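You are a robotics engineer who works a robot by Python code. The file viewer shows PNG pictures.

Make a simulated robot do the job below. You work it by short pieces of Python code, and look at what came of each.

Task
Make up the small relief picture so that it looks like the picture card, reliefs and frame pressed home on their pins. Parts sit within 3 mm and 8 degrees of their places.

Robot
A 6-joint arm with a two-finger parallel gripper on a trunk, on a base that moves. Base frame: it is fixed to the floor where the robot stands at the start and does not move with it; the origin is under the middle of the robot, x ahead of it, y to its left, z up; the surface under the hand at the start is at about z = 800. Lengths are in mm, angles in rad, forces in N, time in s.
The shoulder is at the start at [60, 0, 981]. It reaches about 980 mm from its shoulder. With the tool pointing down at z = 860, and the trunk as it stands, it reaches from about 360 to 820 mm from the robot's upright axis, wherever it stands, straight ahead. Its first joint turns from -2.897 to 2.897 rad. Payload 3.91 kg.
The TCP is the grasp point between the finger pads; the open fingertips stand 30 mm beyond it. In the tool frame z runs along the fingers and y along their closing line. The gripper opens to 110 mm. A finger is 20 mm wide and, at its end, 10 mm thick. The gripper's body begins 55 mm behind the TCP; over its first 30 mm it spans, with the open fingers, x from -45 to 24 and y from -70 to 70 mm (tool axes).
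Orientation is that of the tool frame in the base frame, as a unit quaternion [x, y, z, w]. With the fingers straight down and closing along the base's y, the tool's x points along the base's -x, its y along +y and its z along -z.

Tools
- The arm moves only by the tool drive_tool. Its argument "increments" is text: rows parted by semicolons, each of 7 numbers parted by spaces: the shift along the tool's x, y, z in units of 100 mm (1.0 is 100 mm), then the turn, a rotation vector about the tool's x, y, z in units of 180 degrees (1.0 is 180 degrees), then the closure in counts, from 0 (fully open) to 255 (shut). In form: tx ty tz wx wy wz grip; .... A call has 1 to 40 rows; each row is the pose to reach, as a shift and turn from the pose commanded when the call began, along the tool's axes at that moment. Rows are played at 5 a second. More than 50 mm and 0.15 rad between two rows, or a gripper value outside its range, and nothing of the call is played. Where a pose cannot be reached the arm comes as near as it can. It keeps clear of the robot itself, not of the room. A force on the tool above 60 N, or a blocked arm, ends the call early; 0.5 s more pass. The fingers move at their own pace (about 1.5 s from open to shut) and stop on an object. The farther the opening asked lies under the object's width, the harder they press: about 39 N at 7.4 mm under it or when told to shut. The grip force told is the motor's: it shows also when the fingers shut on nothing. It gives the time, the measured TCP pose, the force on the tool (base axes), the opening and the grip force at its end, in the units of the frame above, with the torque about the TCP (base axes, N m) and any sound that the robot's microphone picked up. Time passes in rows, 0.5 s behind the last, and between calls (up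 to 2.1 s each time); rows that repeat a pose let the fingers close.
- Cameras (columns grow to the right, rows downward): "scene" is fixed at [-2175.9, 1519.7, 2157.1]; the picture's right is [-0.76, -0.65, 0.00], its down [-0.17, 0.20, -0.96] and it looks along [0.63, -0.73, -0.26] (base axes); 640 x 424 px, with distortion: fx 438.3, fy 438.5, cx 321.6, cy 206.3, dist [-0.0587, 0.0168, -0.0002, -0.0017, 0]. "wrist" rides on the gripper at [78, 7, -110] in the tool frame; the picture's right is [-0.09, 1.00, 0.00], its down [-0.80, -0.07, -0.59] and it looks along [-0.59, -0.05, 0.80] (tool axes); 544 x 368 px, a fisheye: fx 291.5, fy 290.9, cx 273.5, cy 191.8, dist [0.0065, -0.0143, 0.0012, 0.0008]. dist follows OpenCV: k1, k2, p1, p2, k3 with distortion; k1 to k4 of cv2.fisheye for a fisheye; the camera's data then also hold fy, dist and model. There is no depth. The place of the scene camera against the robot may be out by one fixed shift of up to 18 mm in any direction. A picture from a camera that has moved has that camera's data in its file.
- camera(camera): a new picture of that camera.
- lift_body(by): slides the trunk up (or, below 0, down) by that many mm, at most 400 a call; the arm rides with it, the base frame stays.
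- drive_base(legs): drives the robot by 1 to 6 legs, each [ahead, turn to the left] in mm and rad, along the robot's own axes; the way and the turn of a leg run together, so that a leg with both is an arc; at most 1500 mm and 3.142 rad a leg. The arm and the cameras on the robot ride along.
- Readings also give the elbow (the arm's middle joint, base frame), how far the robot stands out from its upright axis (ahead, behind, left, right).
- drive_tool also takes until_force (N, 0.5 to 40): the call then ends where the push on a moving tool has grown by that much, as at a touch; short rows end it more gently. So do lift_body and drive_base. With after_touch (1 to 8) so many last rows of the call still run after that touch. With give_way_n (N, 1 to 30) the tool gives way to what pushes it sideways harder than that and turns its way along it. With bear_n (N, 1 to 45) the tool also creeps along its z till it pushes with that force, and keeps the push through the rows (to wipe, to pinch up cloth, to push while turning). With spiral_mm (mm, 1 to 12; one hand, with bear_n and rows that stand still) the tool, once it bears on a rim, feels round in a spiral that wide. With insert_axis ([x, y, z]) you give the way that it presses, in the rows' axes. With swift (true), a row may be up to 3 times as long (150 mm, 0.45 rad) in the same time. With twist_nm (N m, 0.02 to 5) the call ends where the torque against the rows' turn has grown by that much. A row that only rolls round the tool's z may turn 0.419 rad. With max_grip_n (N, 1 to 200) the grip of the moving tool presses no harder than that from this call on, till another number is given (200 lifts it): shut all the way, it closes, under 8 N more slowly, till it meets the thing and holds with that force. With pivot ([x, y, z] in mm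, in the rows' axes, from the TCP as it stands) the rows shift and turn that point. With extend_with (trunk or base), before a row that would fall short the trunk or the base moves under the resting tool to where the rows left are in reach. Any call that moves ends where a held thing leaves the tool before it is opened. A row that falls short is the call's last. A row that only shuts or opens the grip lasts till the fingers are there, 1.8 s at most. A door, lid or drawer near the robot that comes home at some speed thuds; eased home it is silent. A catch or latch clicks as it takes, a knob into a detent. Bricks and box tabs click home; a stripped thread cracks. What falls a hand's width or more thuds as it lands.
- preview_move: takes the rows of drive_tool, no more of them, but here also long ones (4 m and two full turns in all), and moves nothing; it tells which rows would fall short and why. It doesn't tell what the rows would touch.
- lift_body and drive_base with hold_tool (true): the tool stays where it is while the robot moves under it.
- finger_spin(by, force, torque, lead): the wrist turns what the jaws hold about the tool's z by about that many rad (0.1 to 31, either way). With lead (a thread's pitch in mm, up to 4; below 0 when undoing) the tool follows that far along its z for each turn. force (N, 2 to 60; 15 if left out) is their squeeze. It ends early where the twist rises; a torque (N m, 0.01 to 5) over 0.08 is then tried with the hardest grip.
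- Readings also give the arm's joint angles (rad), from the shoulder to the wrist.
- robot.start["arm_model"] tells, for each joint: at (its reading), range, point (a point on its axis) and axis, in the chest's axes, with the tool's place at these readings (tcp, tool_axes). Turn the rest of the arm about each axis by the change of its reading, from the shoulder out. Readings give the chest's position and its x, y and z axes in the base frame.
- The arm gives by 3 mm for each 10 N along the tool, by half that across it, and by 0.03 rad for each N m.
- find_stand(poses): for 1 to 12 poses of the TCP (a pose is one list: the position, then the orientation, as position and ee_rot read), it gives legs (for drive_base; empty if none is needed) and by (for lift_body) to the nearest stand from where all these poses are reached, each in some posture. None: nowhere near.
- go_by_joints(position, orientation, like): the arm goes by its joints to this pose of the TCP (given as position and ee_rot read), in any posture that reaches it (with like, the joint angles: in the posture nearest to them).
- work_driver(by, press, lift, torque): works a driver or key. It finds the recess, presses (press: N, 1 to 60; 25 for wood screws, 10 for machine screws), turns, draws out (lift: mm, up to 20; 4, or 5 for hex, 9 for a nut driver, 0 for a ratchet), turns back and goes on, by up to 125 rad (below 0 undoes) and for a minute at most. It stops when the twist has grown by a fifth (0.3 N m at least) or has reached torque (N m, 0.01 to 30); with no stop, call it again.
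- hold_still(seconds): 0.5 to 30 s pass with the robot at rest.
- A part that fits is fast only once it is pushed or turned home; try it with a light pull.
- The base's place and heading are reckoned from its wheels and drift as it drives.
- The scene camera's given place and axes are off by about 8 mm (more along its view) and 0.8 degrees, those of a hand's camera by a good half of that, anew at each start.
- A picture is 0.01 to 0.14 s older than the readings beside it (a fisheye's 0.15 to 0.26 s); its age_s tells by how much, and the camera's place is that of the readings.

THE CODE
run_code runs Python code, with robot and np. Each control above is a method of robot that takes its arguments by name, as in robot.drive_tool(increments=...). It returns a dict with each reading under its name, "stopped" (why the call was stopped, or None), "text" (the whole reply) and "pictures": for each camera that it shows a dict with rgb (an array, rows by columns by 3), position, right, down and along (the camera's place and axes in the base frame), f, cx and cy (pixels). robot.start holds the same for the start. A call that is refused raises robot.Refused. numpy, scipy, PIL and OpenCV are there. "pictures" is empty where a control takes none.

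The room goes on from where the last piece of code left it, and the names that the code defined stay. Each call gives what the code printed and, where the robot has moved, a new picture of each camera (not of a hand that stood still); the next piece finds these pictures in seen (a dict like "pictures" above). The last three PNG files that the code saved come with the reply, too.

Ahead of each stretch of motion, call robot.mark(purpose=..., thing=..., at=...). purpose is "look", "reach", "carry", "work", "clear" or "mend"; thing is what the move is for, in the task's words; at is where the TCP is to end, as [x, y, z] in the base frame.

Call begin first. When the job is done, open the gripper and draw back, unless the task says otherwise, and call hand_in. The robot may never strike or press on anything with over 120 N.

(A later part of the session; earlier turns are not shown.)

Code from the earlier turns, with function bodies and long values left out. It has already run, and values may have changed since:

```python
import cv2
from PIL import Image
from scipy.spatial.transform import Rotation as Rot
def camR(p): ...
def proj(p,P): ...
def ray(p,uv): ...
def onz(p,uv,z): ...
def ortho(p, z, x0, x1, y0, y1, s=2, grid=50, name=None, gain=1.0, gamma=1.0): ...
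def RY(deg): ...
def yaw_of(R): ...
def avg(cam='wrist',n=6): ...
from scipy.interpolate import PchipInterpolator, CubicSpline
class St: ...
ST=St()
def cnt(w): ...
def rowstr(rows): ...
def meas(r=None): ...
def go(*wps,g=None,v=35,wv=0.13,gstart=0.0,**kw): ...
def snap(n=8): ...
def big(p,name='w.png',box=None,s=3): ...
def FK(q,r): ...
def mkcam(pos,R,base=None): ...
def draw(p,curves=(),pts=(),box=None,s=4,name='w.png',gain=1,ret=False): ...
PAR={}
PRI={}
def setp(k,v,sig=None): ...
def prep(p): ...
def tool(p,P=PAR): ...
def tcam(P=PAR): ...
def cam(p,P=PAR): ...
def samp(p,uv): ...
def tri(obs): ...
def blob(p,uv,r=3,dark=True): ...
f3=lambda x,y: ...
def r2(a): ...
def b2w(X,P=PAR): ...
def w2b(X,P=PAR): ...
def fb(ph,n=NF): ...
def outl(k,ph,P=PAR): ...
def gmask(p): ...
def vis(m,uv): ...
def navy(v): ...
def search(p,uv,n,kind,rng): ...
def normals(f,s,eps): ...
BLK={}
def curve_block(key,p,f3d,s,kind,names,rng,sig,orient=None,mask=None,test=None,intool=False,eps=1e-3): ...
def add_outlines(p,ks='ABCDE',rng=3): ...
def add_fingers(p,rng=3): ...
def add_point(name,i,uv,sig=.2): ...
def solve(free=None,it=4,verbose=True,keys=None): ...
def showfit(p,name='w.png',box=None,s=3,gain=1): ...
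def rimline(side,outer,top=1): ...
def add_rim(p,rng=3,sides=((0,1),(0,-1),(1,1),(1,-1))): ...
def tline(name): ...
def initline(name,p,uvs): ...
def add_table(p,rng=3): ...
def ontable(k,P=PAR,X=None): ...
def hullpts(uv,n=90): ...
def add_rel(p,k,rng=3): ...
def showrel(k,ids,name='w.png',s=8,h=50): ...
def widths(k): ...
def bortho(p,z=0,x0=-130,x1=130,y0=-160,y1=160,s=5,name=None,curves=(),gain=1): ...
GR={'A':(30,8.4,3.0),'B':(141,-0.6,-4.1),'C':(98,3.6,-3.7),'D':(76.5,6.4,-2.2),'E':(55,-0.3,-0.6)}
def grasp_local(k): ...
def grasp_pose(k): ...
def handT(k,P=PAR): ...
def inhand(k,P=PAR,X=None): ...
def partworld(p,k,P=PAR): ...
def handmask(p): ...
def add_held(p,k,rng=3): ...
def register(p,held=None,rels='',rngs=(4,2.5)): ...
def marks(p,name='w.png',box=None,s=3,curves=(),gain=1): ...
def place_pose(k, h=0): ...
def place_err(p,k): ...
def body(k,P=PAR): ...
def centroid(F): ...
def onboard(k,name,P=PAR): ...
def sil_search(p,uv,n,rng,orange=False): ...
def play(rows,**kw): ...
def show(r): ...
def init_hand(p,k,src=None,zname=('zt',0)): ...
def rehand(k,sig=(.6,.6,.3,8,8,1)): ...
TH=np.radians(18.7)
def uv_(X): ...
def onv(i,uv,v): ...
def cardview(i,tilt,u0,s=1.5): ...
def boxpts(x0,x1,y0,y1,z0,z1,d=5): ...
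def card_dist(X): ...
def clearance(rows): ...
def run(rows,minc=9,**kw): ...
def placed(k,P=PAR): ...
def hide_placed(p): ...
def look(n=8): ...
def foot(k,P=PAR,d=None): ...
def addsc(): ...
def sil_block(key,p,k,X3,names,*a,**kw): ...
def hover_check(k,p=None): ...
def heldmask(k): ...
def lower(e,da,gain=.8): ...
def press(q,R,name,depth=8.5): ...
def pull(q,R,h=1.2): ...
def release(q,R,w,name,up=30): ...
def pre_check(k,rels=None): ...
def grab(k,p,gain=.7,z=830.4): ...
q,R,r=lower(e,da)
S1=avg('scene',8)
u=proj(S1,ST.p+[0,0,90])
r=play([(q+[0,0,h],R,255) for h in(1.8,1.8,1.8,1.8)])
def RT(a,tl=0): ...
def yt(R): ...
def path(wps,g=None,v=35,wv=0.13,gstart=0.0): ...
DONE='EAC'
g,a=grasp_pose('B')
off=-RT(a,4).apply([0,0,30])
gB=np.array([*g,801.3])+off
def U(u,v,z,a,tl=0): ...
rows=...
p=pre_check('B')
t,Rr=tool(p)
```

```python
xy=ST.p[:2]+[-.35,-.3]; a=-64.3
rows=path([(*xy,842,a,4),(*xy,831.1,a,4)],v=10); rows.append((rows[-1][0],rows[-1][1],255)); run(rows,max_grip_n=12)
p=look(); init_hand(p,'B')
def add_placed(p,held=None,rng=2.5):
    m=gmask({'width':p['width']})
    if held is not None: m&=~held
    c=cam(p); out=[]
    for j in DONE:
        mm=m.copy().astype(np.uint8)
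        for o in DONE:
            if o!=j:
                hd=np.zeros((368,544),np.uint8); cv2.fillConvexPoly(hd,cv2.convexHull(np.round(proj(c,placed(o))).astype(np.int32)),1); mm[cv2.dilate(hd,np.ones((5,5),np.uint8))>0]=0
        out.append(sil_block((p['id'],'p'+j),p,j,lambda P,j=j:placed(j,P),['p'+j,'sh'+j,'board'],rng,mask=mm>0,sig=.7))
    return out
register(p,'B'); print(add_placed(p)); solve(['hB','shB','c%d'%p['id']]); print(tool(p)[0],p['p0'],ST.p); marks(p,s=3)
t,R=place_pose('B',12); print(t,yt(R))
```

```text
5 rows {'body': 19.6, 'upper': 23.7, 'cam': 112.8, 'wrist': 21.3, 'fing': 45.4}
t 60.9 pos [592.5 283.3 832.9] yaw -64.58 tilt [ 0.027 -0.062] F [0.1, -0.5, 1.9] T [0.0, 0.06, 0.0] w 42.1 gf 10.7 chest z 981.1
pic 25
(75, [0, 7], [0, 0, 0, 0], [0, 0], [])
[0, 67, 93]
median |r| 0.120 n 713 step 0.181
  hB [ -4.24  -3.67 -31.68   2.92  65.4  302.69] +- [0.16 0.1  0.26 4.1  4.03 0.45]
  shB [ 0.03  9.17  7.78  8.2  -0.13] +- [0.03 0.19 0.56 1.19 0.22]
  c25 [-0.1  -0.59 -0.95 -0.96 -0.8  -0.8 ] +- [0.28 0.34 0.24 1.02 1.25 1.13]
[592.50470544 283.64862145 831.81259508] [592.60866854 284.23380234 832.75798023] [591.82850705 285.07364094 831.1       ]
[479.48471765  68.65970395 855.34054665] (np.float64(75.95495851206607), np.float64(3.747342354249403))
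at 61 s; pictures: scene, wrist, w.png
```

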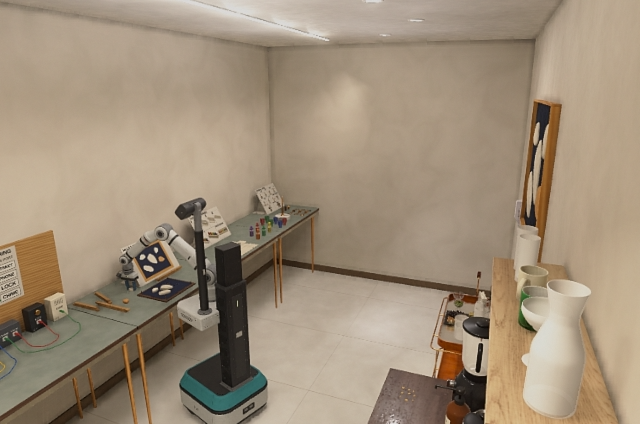

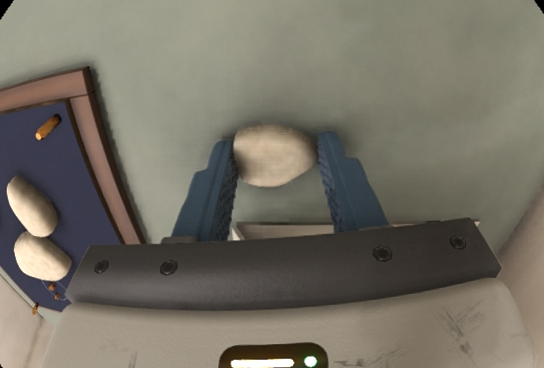

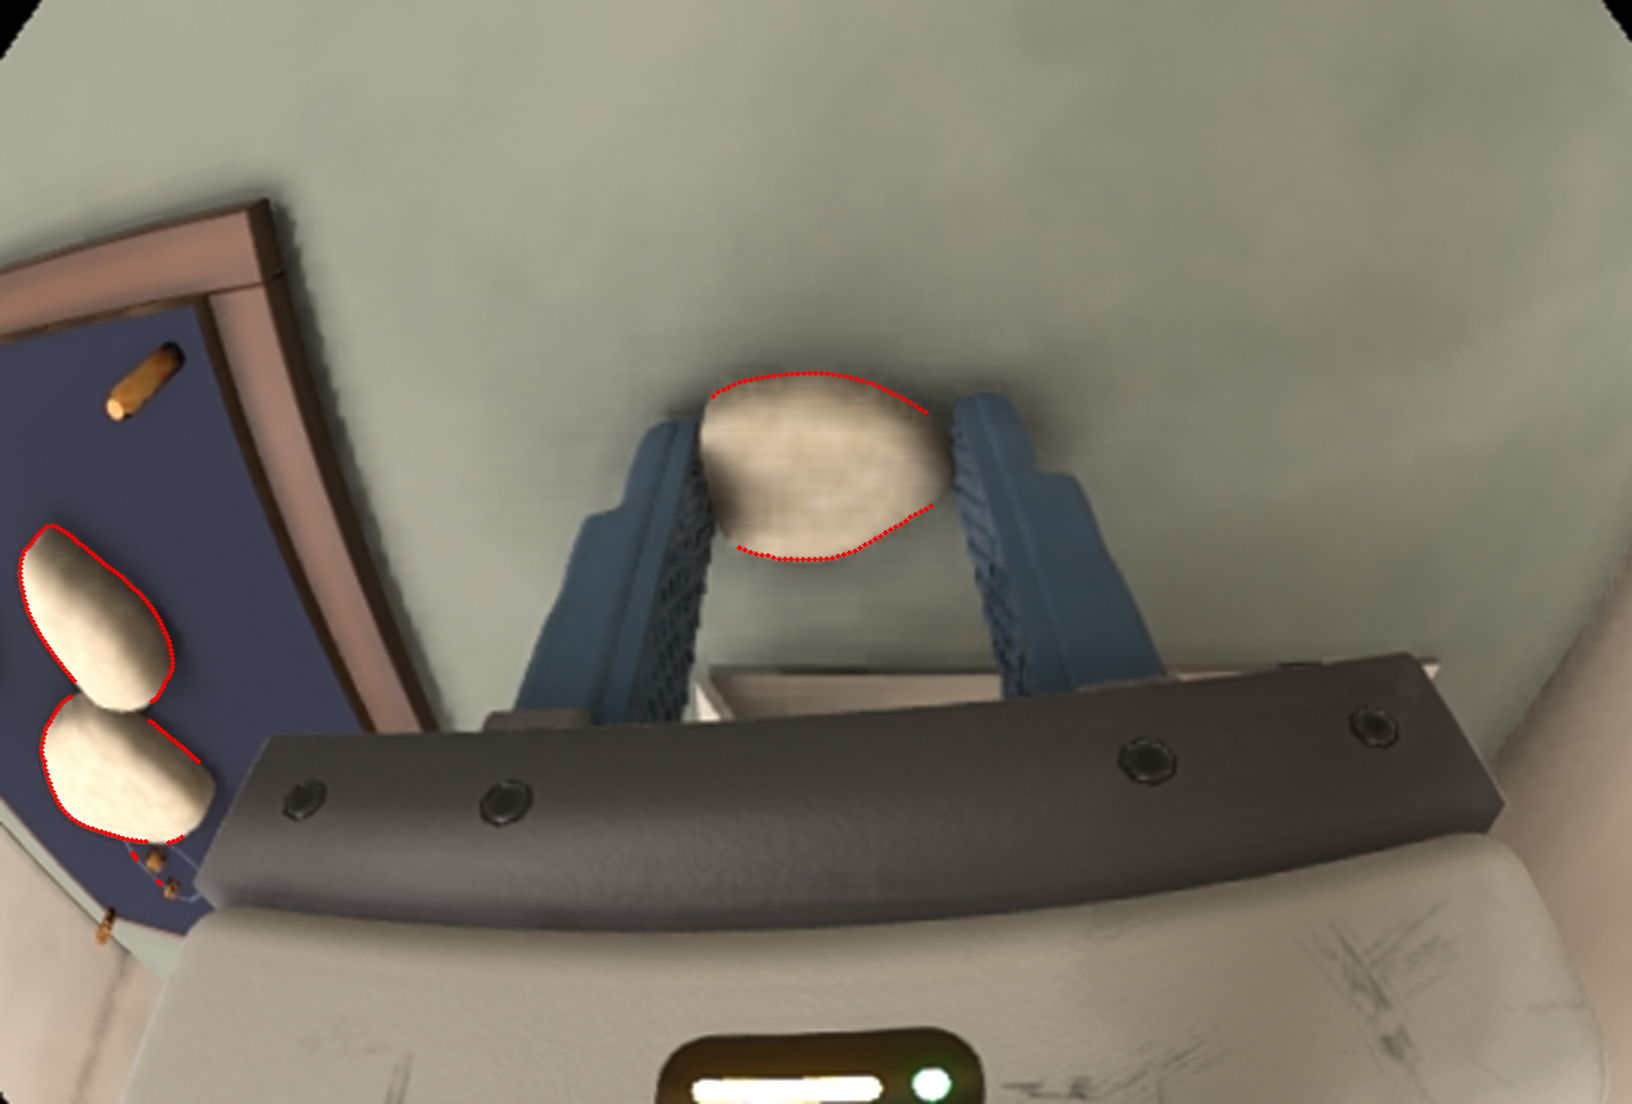

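```python
def hover_check(k,p=None):
    if p is None: p=look()
    add_held(p,k); b=BLK.pop((p['id'],'h'+k)); r=b['f'](PAR); far=b['m'][:,1]>160
    print('in-hand edge residuals: far %.2f+-%.2f near %.2f+-%.2f'%(np.median(r[far]),r[far].std(),np.median(r[~far]),r[~far].std()))
    register(p); add_placed(p,heldmask(k))
    solve(['c%d'%p['id']]+['p'+j for j in DONE],verbose=False,it=3)
    e,da=place_err(p,k); print('cmd',ST.p,'est',tool(p)[0],{j:np.round(PAR['p'+j],2) for j in DONE}); return p,e,da
a,tl=yt(R); tl+=.15
robot.mark(purpose='carry',thing='smallest white relief',at=[float(t[0]),float(t[1]),float(t[2]-12)])
t=t+[-.2,1.5,0]
rows=path([U(644,79,858,-63,4),U(560,66,876,-42,4),U(505,-15,876,15,4),(t[0]+1,t[1]+6,869,a-5,tl),(*t,a,tl)],v=30,wv=.14); rows.append(rows[-1]); run(rows)
p,e,da=hover_check('B'); marks(p,curves=[hullpts(proj(tcam(),inhand('B')))[0]])
```

```text
22 rows {'body': 20.4, 'upper': 24.7, 'cam': 113.8, 'wrist': 25.2, 'fing': 46.1}
t 65.5 pos [479.3  69.  856.7] yaw 76.10 tilt [0.0138 0.0667] F [0.2, -0.4, 0.2] T [-0.01, -0.01, -0.03] w 42.1 gf 11.1 chest z 981.1
pic 26
in-hand edge residuals: far -0.20+-0.18 near -0.40+-0.29
(None, [42, 90], [13, 11, 26, 35, 8, 9, 18], [5, 0], [])
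part err (base) xy [-0.7   0.41] height 14.32 yaw -0.63 tilt [ 0.0026 -0.0023]
cmd [479.28471765  70.15970395 855.34054665] est [478.89659751  69.02608979 857.67539801] {'E': array([ 0.2 ,  0.38, -0.31]), 'A': array([-0.3 ,  0.29, -0.07]), 'C': array([0.21, 0.15, 0.96])}
at 65 s; pictures: scene, wrist, w.png
```

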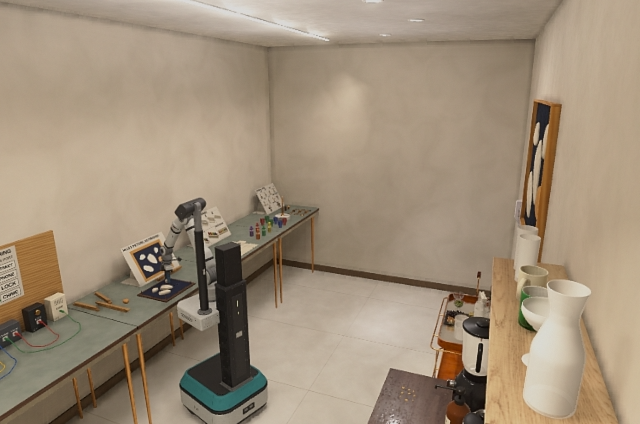

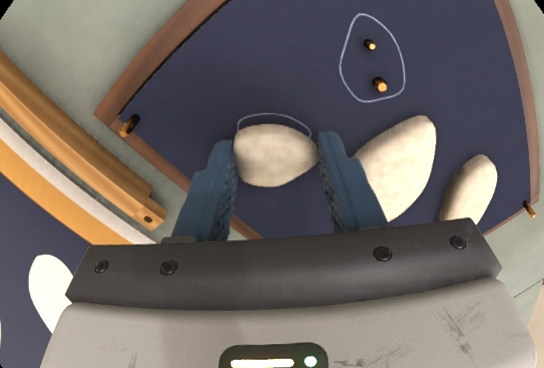

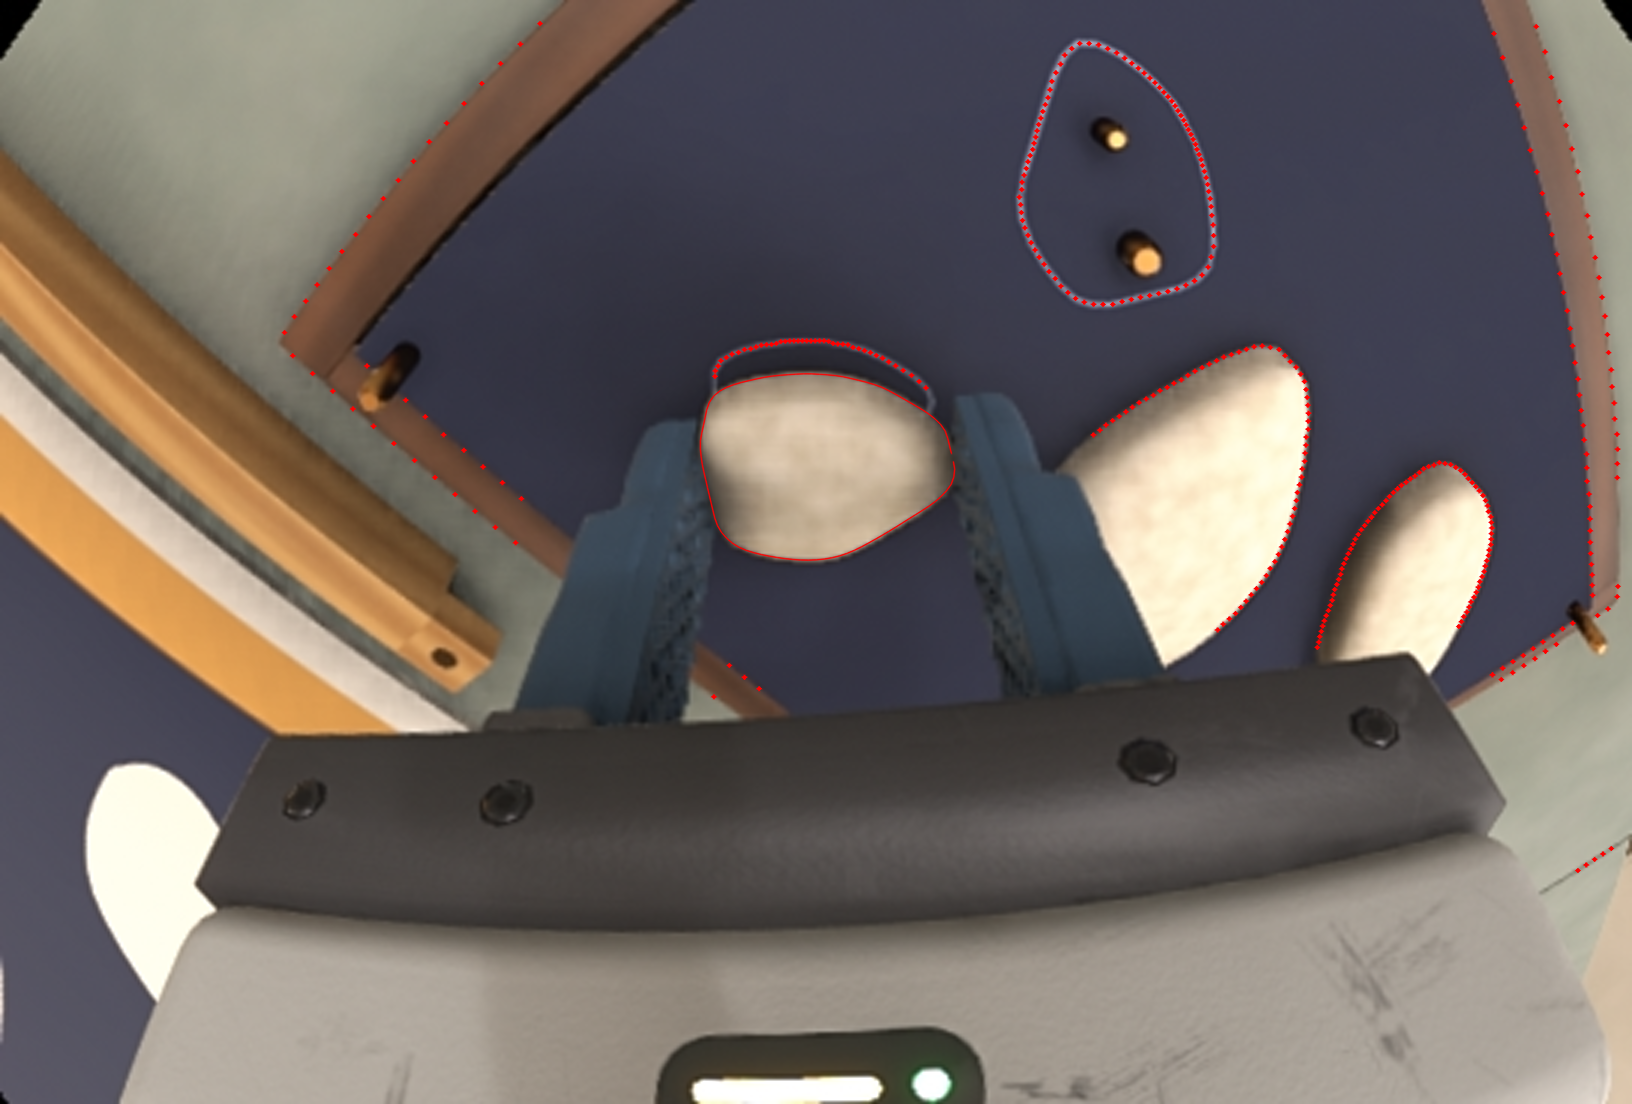

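```python
solve(verbose=['zt','board','he','sc','hB','c26','pE','pA','pC','bsz','rim','crad'],it=3)
p,e,da=hover_check('B',p)
for k,b in BLK.items():
    if k[0]==26: r=b['f'](PAR); print(k,len(r),'%.2f %.2f'%(r.mean(),r.std()),end=' | ')
print()
e[2]-=.7
q,R,r=lower(e,da,.7); p,e,da=hover_check('B')
```

```text
median |r| 0.118 n 9891 step 0.198
  board [414.57 117.11 811.42 325.17] +- [0.16 0.15 0.35 0.96]
  bsz [110.06 138.05] +- [0.11 0.12]
  c26 [ -0.21  -0.22   1.16   0.51  -1.79 -12.54] +- [0.17 0.2  0.15 0.95 0.84 0.63]
  crad [413.99 116.63 807.18 326.8 ] +- [0.16 0.15 0.36 0.85]
  hB [ -4.25  -3.54 -31.84   2.92  64.93 302.63] +- [0.22 0.11 0.45 4.12 4.11 0.46]
  he [-3.79 -1.84  3.72 -3.68 -0.57  9.77] +- [0.15 0.1  0.34 0.43 0.54 0.76]
  pA [-0.38  0.45  0.4 ] +- [0.11 0.13 0.36]
  pC [0.19 0.66 0.95] +- [0.41 0.36 1.08]
  pE [ 0.18  0.37 -0.32] +- [0.08 0.1  0.09]
  rim [125.23 153.1 ] +- [0.11 0.13]
  sc [3.41] +- [0.19]
  zt [799.78] +- [0.36]
in-hand edge residuals: far -0.20+-0.19 near -0.40+-0.29
(None, [42, 90], [13, 11, 26, 35, 8, 8, 18], [5, 0], [])
part err (base) xy [-0.64  0.48] height 14.13 yaw -0.58 tilt [ 0.0035 -0.0029]
cmd [479.28471765  70.15970395 855.34054665] est [479.04979132  69.07368453 857.60708525] {'E': array([ 0.17,  0.38, -0.32]), 'A': array([-0.42,  0.44,  0.53]), 'C': array([0.19, 0.66, 0.95])}
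(26, 'oB') 42 -0.08 0.19 | (26, 'oD') 90 -0.05 0.13 | (26, 'ro', 0, 1) 13 0.42 0.09 | (26, 'ri', 0, 1) 11 0.20 0.30 | (26, 'ro', 0, -1) 26 -0.32 0.25 | (26, 'ri', 0, -1) 35 -0.33 0.27 | (26, 'ro', 1, 1) 8 0.36 0.09 | (26, 'ri', 1, 1) 8 0.31 0.07 | (26, 'ro', 1, -1) 18 -0.30 0.22 | (26, 'seamL') 5 -0.39 0.06 | (26, 'pE') 78 0.01 0.32 | (26, 'pA') 66 -0.05 0.35 | 
t 67.4 pos [479.7  69.1 850.2] yaw 76.01 tilt [0.0123 0.0655] F [0.8, 0.0, -0.4] T [0.02, -0.01, -0.01] w 42.1 gf 10.6 chest z 981.1
    {'stopped in row 7': "the force on the tool changed by as much as was asked; the commanded pose now lies on the row's line, as far along as the tool got"}
pic 27
in-hand edge residuals: far -0.20+-0.19 near -0.30+-0.27
(None, [0, 90], [12, 9, 11, 37, 4, 8, 16], [5, 0], [])
part err (base) xy [0.3  0.04] height 5.33 yaw 0.18 tilt [ 0.0048 -0.0032]
cmd [479.73349139  69.82541161 850.2       ] est [479.99005332  68.59091073 848.81484874] {'E': array([ 0.17,  0.38, -0.34]), 'A': array([-0.4 ,  0.48,  0.51]), 'C': array([0.19, 0.66, 0.95])}
at 67 s; pictures: scene, wrist
```

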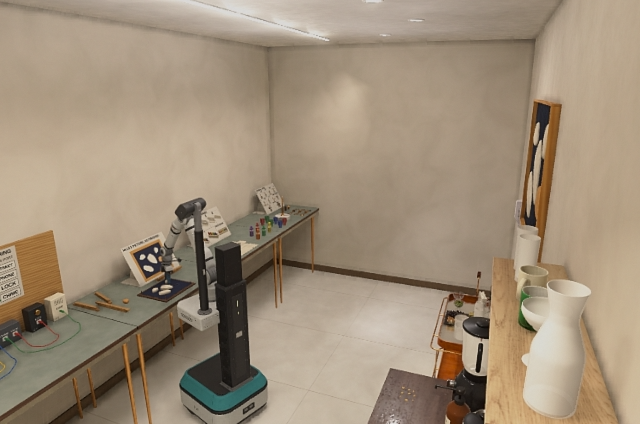

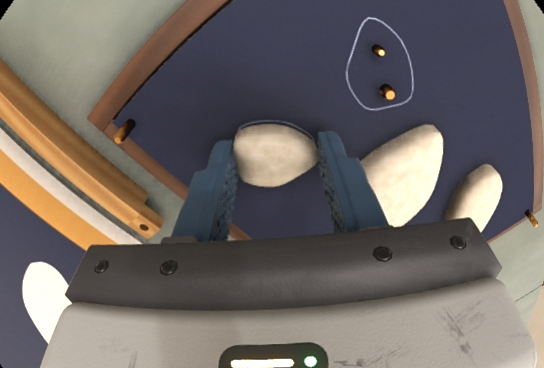

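```python
for i in(26,27): PRI['c%d'%i]=(np.zeros(6),np.array([2,2,2,4,4,15.]))
print(p['p0']); ST.p[2]=849.6
q=np.array([ST.p[0]-.3,ST.p[1],843.3])
robot.mark(purpose='work',thing='smallest white relief',at=[float(v) for v in q])
r=play([(q+[0,0,h],R,255) for h in (5.3,4.3,3.3,2.5,2.5,2.5)],max_grip_n=20); p,e,da=hover_check('B')
```

```text
[480.14827349  68.57251054 850.01101041]
t 68.6 pos [478.8  69.5 846.6] yaw 76.51 tilt [0.0148 0.0651] F [0.3, -0.2, -0.3] T [0.0, 0.0, 0.0] w 42.1 gf 18.2 chest z 981.1
    {'mean force': [0.08, -0.06, 0.05]}
pic 28
in-hand edge residuals: far -0.20+-0.19 near -0.10+-0.14
(None, [0, 90], [12, 8, 9, 37, 0, 9, 18], [3, 0], [])
part err (base) xy [-0.07  0.67] height 1.94 yaw 0.68 tilt [ 0.0043 -0.0025]
cmd [479.43349139  69.82541161 845.8       ] est [479.58643575  69.21700675 845.42221459] {'E': array([ 0.16,  0.38, -0.36]), 'A': array([-0.39,  0.5 ,  0.49]), 'C': array([0.19, 0.66, 0.95])}
at 69 s; pictures: scene, wrist
```

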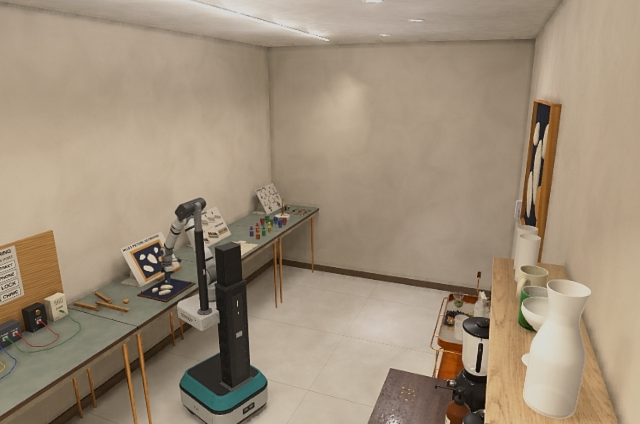

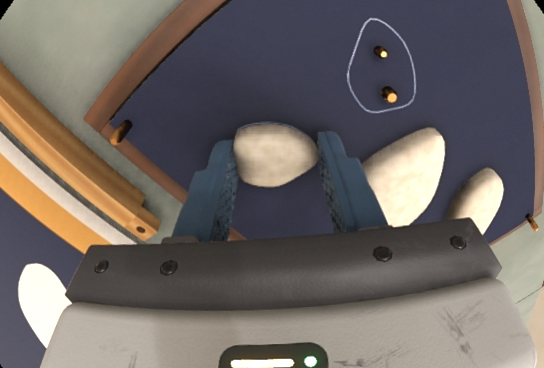

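```python
r=press(q,R,'smallest white relief',8); p,e,da=hover_check('B'); PRI['c%d'%p['id']]=(np.zeros(6),np.array([2,2,2,4,4,4.]))
if r.get('heard'): fz=pull(q,R,1.8)
```

```text
t 70.5 pos [479.7  69.4 844.3] yaw 76.42 tilt [0.0164 0.0664] F [-2.1, 1.2, 21.1] T [0.06, 0.01, -0.01] w 41.6 gf 30.5 chest z 980.6
    {'mean force': [-1.95, 0.26, 21.24], 'heard': 'snap'}
pic 29
in-hand edge residuals: far -0.29+-0.19 near -0.40+-0.27
(None, [0, 90], [12, 7, 7, 38, 0, 7, 16], [3, 0], [])
part err (base) xy [0.19 0.23] height 0.14 yaw 0.65 tilt [ 0.     -0.0029]
cmd [479.43349139  69.82541161 835.3       ] est [479.71013306  68.75852018 843.60379521] {'E': array([ 0.16,  0.39, -0.37]), 'A': array([-0.37,  0.5 ,  0.5 ]), 'C': array([0.19, 0.66, 0.95])}
t 71.8 pos [479.8  69.5 844.4] yaw 76.51 tilt [0.0176 0.0648] F [2.3, -2.5, -2.8] T [-0.04, -0.13, -0.02] w 41.6 gf 30.5 chest z 981.6
    {'mean force': [1.58, -2.7, -2.86]}
at 72 s; pictures: scene, wrist
```

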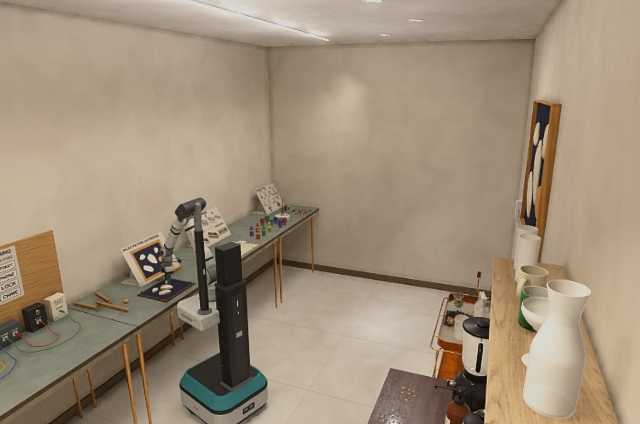

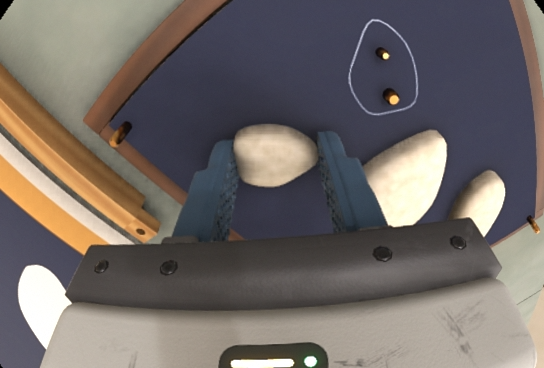

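```python
release(q,R,49,'smallest white relief'); OPEN='D'; DONE='EACB'; setp('pB',[0,0,0],[2,2,3])
GR['D']=(77.5,6.1,-2.35)
g,a=grasp_pose('D'); print(g,a)
robot.mark(purpose='reach',thing='orange relief',at=[float(g[0]),float(g[1]),830.8])
rows=path([(q[0],q[1]+1,873,74,3.5),(465,230,892,35,1),(g[0]+1,g[1]-14,874,a+2),(g[0],g[1]+1.2,858,a)],g=cnt(52),gstart=.3); rows.append(rows[-1]); run(rows)
p=pre_check('D'); marks(p)
```

```text
t 72.5 pos [479.8  69.5 844.3] yaw 76.42 tilt [0.0164 0.0664] F [0.0, 0.4, 0.5] T [0.03, -0.01, 0.01] w 48.9 gf 0.0 chest z 981.7
[453.78925828 393.9987657 ] -6.628592070571358
15 rows {'body': 114.5, 'upper': 129.9, 'cam': 202.9, 'wrist': 151.3, 'fing': 114.9}
t 75.8 pos [453.5 394.7 858.2] yaw -6.88 tilt [-0.0022 -0.0039] F [-0.4, 0.3, -0.6] T [0.02, 0.01, 0.02] w 52.0 gf 0.0 chest z 981.6
pic 30
(None, [0], [33, 40, 0, 0, 0, 0], [16, 0], [120])
median |r| 0.112 n 497 step 0.108
  c30 [ 0.76  0.54 -0.5  -2.05  1.79 -2.59] +- [0.15 0.14 0.22 1.09 1.34 0.56]
  tD [448.01 396.91 276.01] +- [0.04 0.08 0.15]
  shD [-0.08  9.75  6.68  6.08 -0.07] +- [0.05 0.3  0.9  1.27 0.23]
est [454.27514833 395.23566085 858.09219395] -6.964073189338175 cmd [453.78925828 395.1987657  858.        ] -6.628592070571357 want (array([453.80206467, 393.88449934]), np.float64(-6.492500925805416))
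at 76 s; pictures: scene, wrist, w.png
```

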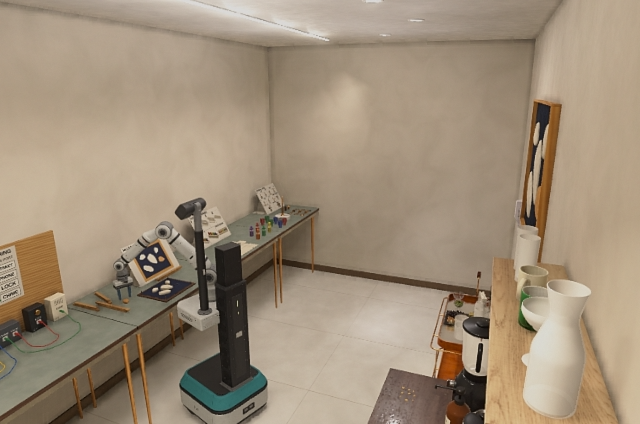

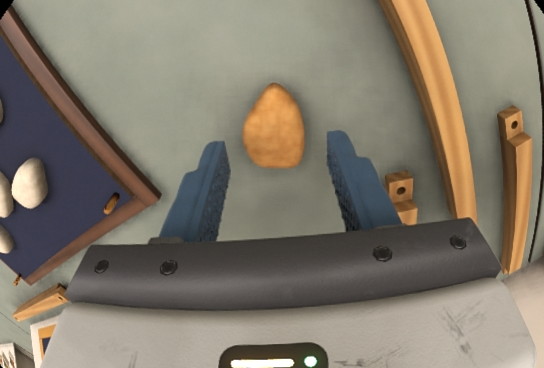

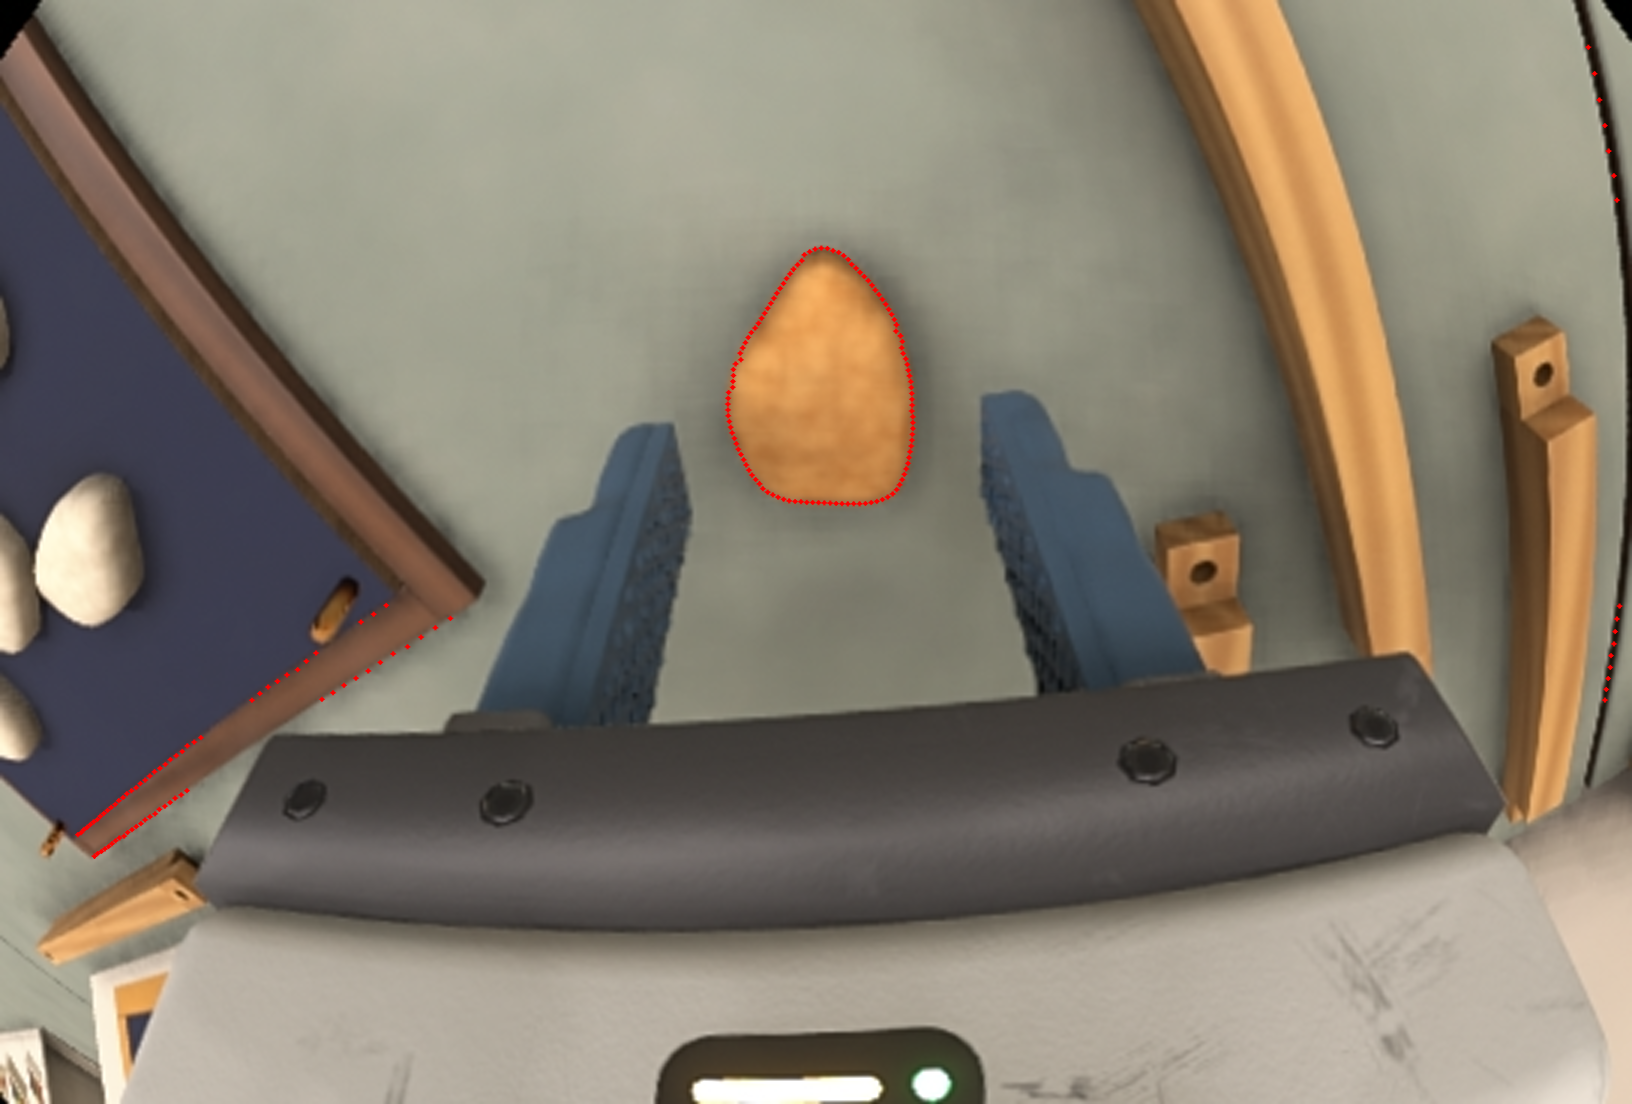

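```python
p=grab('D',p,z=830.8); register(p,'D'); add_placed(p); solve(['hD','shD','c%d'%p['id']]); print(tool(p)[0],p['p0'],ST.p); marks(p,name='a.png',s=3)
assert 34<ST.last['width']<37
t,R=place_pose('D',12); a=yaw_of(R); print(t,a)
robot.mark(purpose='carry',thing='orange relief',at=[float(t[0]),float(t[1]),float(t[2]-12)])
t=t+[0,.7,0]
rows=path([(452,386,862,-2),(435,220,880,48),(t[0]+1,t[1]+14,872,a-2),(*t,a)],v=32,wv=.13); rows.append(rows[-1]); run(rows)
p,e,da=hover_check('D'); marks(p,curves=[hullpts(proj(tcam(),inhand('D')))[0]])
```

```text
6 rows {'body': 153.7, 'upper': 163.0, 'cam': 258.3, 'wrist': 177.7, 'fing': 179.0}
t 78.9 pos [453.7 395.2 832.7] yaw -6.42 tilt [0.0001 0.002 ] F [0.1, -0.5, -0.7] T [-0.01, 0.02, -0.03] w 35.4 gf 10.7 chest z 981.6
pic 31
(70, [0], [30, 36, 0, 0, 0, 0], [0, 0], [])
median |r| 0.103 n 605 step 0.134
  hD [ -6.62   3.12 -31.49  -0.71  -1.51 282.86] +- [0.13 0.09 0.24 4.11 4.07 0.49]
  shD [-0.08  9.79  6.54  5.95 -0.05] +- [0.02 0.23 0.84 1.22 0.22]
  c31 [-0.54  0.03 -0.84 -0.83 -0.48  1.84] +- [0.22 0.34 0.23 1.16 1.42 0.96]
[453.31024313 394.32590567 831.33695468] [453.85061451 394.29730666 832.17840322] [453.45809972 394.25295264 830.8       ]
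[417.04633616  47.517677   854.90026735] 95.77589689904184
17 rows {'body': 122.7, 'upper': 137.3, 'cam': 224.6, 'wrist': 161.7, 'fing': 130.0}
t 82.7 pos [415.  49. 856.] yaw 95.68 tilt [-0.0027 -0.003 ] F [-0.8, -0.1, -0.5] T [-0.02, 0.03, -0.02] w 35.4 gf 10.0 chest z 981.6
pic 32
in-hand edge residuals: far -0.55+-0.28 near -0.10+-0.35
(None, [0], [20, 18, 24, 28, 0, 0, 24], [0, 8], [])
part err (base) xy [-0.2  -0.13] height 11.79 yaw -0.09 tilt [0.004  0.0037]
cmd [417.04633616  48.217677   854.90026735] est [416.98075453  47.49895851 854.65376529] {'E': array([ 0.16,  0.39, -0.37]), 'A': array([-0.36,  0.51,  0.49]), 'C': array([0.27, 0.67, 1.06]), 'B': array([ 0.84,  0.57, -0.25])}
at 83 s; pictures: scene, wrist, a.png, w.png
```

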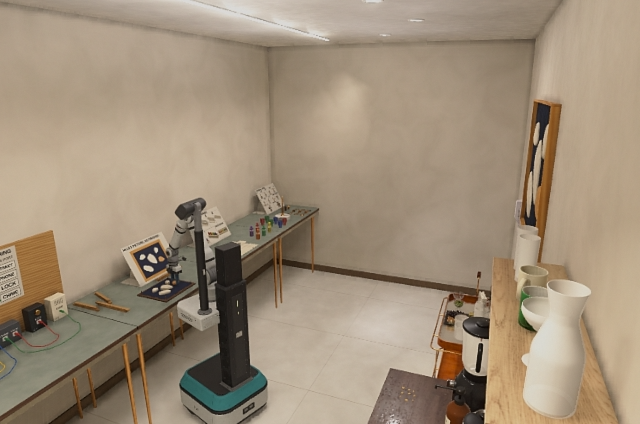

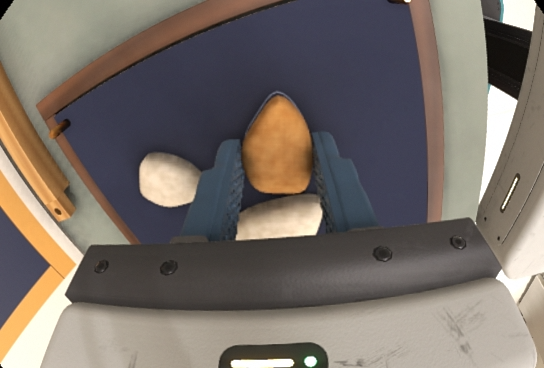

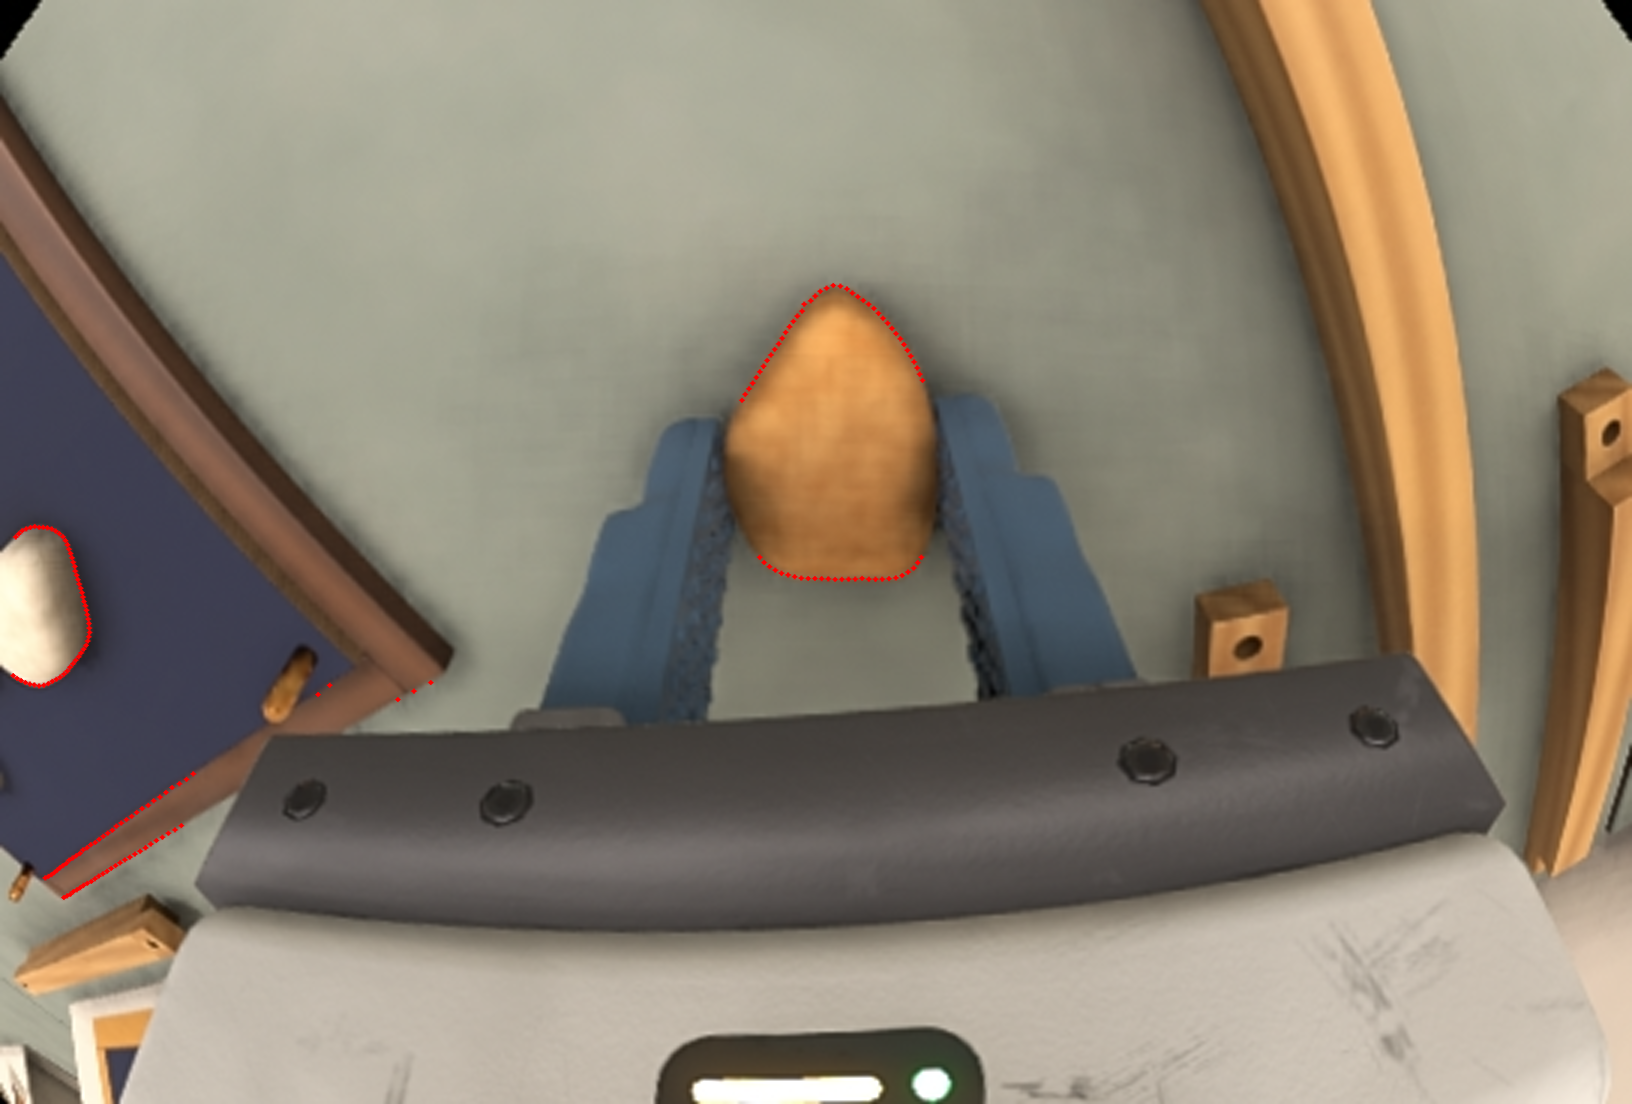

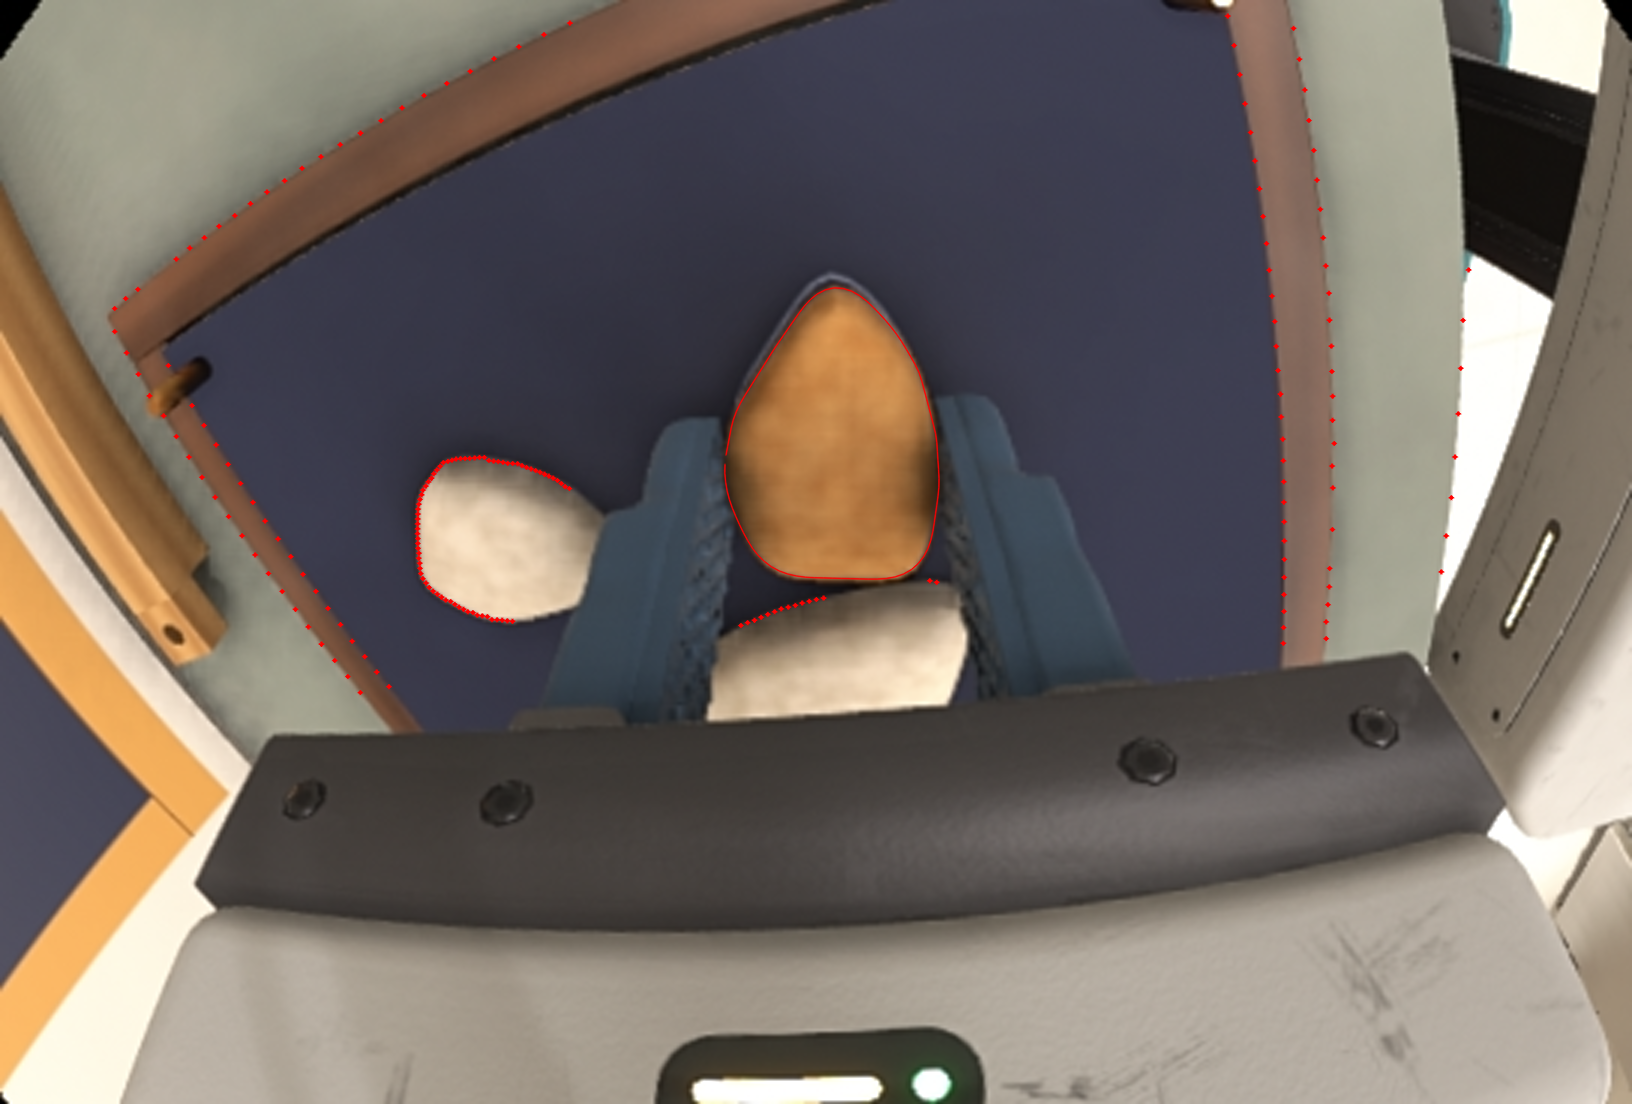

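```python
print(PAR['c32']); showfit(p,'a.png',box=(230,80,325,150),s=10,gain=1.5)
q,R,r=lower(e-[0,.2,0],da,.7); p,e,da=hover_check('D')
if not r['stopped'] and e[2]<5:
    r=press(q,R,'orange relief',8.5); p,e,da=hover_check('D'); PRI['c%d'%p['id']]=(np.zeros(6),np.array([2,2,2,4,4,4.]))
    if r.get('heard'): fz=pull(q,R,1.4)
```

```text
[ 1.33970872 -1.02927522 -1.05237529 -0.21029611  0.81951301 -0.52058277]
t 84.5 pos [417.   48.4 845.8] yaw 95.68 tilt [-0.0055 -0.0031] F [-0.6, -0.2, 0.1] T [0.0, -0.05, -0.02] w 35.5 gf 10.5 chest z 981.6
pic 33
in-hand edge residuals: far -0.50+-0.29 near -0.60+-0.43
(None, [0], [18, 17, 25, 27, 0, 0, 26], [0, 7], [])
part err (base) xy [0.32 0.32] height 3.71 yaw -0.08 tilt [0.0038 0.0042]
cmd [417.18775271  48.44863261 845.41106462] est [417.49382093  47.96748867 846.57204544] {'E': array([ 0.16,  0.39, -0.37]), 'A': array([-0.35,  0.52,  0.47]), 'C': array([0.27, 0.67, 1.06]), 'B': array([ 0.81,  0.53, -0.44])}
t 86.4 pos [417.   47.9 842.8] yaw 95.75 tilt [0.0056 0.0003] F [-2.7, 0.8, 21.1] T [-0.05, 0.11, 0.06] w 35.3 gf 29.4 chest z 981.2
    {'mean force': [-2.45, -0.47, 21.45], 'heard': 'snap'}
pic 34
in-hand edge residuals: far -1.30+-0.30 near 0.10+-0.30
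(None, [0], [16, 17, 24, 26, 0, 0, 26], [0, 7], [])
part err (base) xy [0.14 0.33] height -0.70 yaw 0.08 tilt [-0.0063 -0.0003]
cmd [417.18775271  48.44863261 834.61106462] est [416.98145491  47.84092289 842.21772516] {'E': array([ 0.16,  0.39, -0.37]), 'A': array([-0.35,  0.53,  0.43]), 'C': array([0.27, 0.67, 1.06]), 'B': array([ 0.83,  0.48, -0.3 ])}
t 87.7 pos [417.1  47.8 843. ] yaw 95.84 tilt [ 0.0043 -0.0012] F [-1.2, -0.7, -5.6] T [-0.06, -0.11, 0.16] w 35.3 gf 29.2 chest z 981.7
    {'mean force': [-0.09, -0.35, -5.7]}
at 88 s; pictures: scene, wrist, a.png
```

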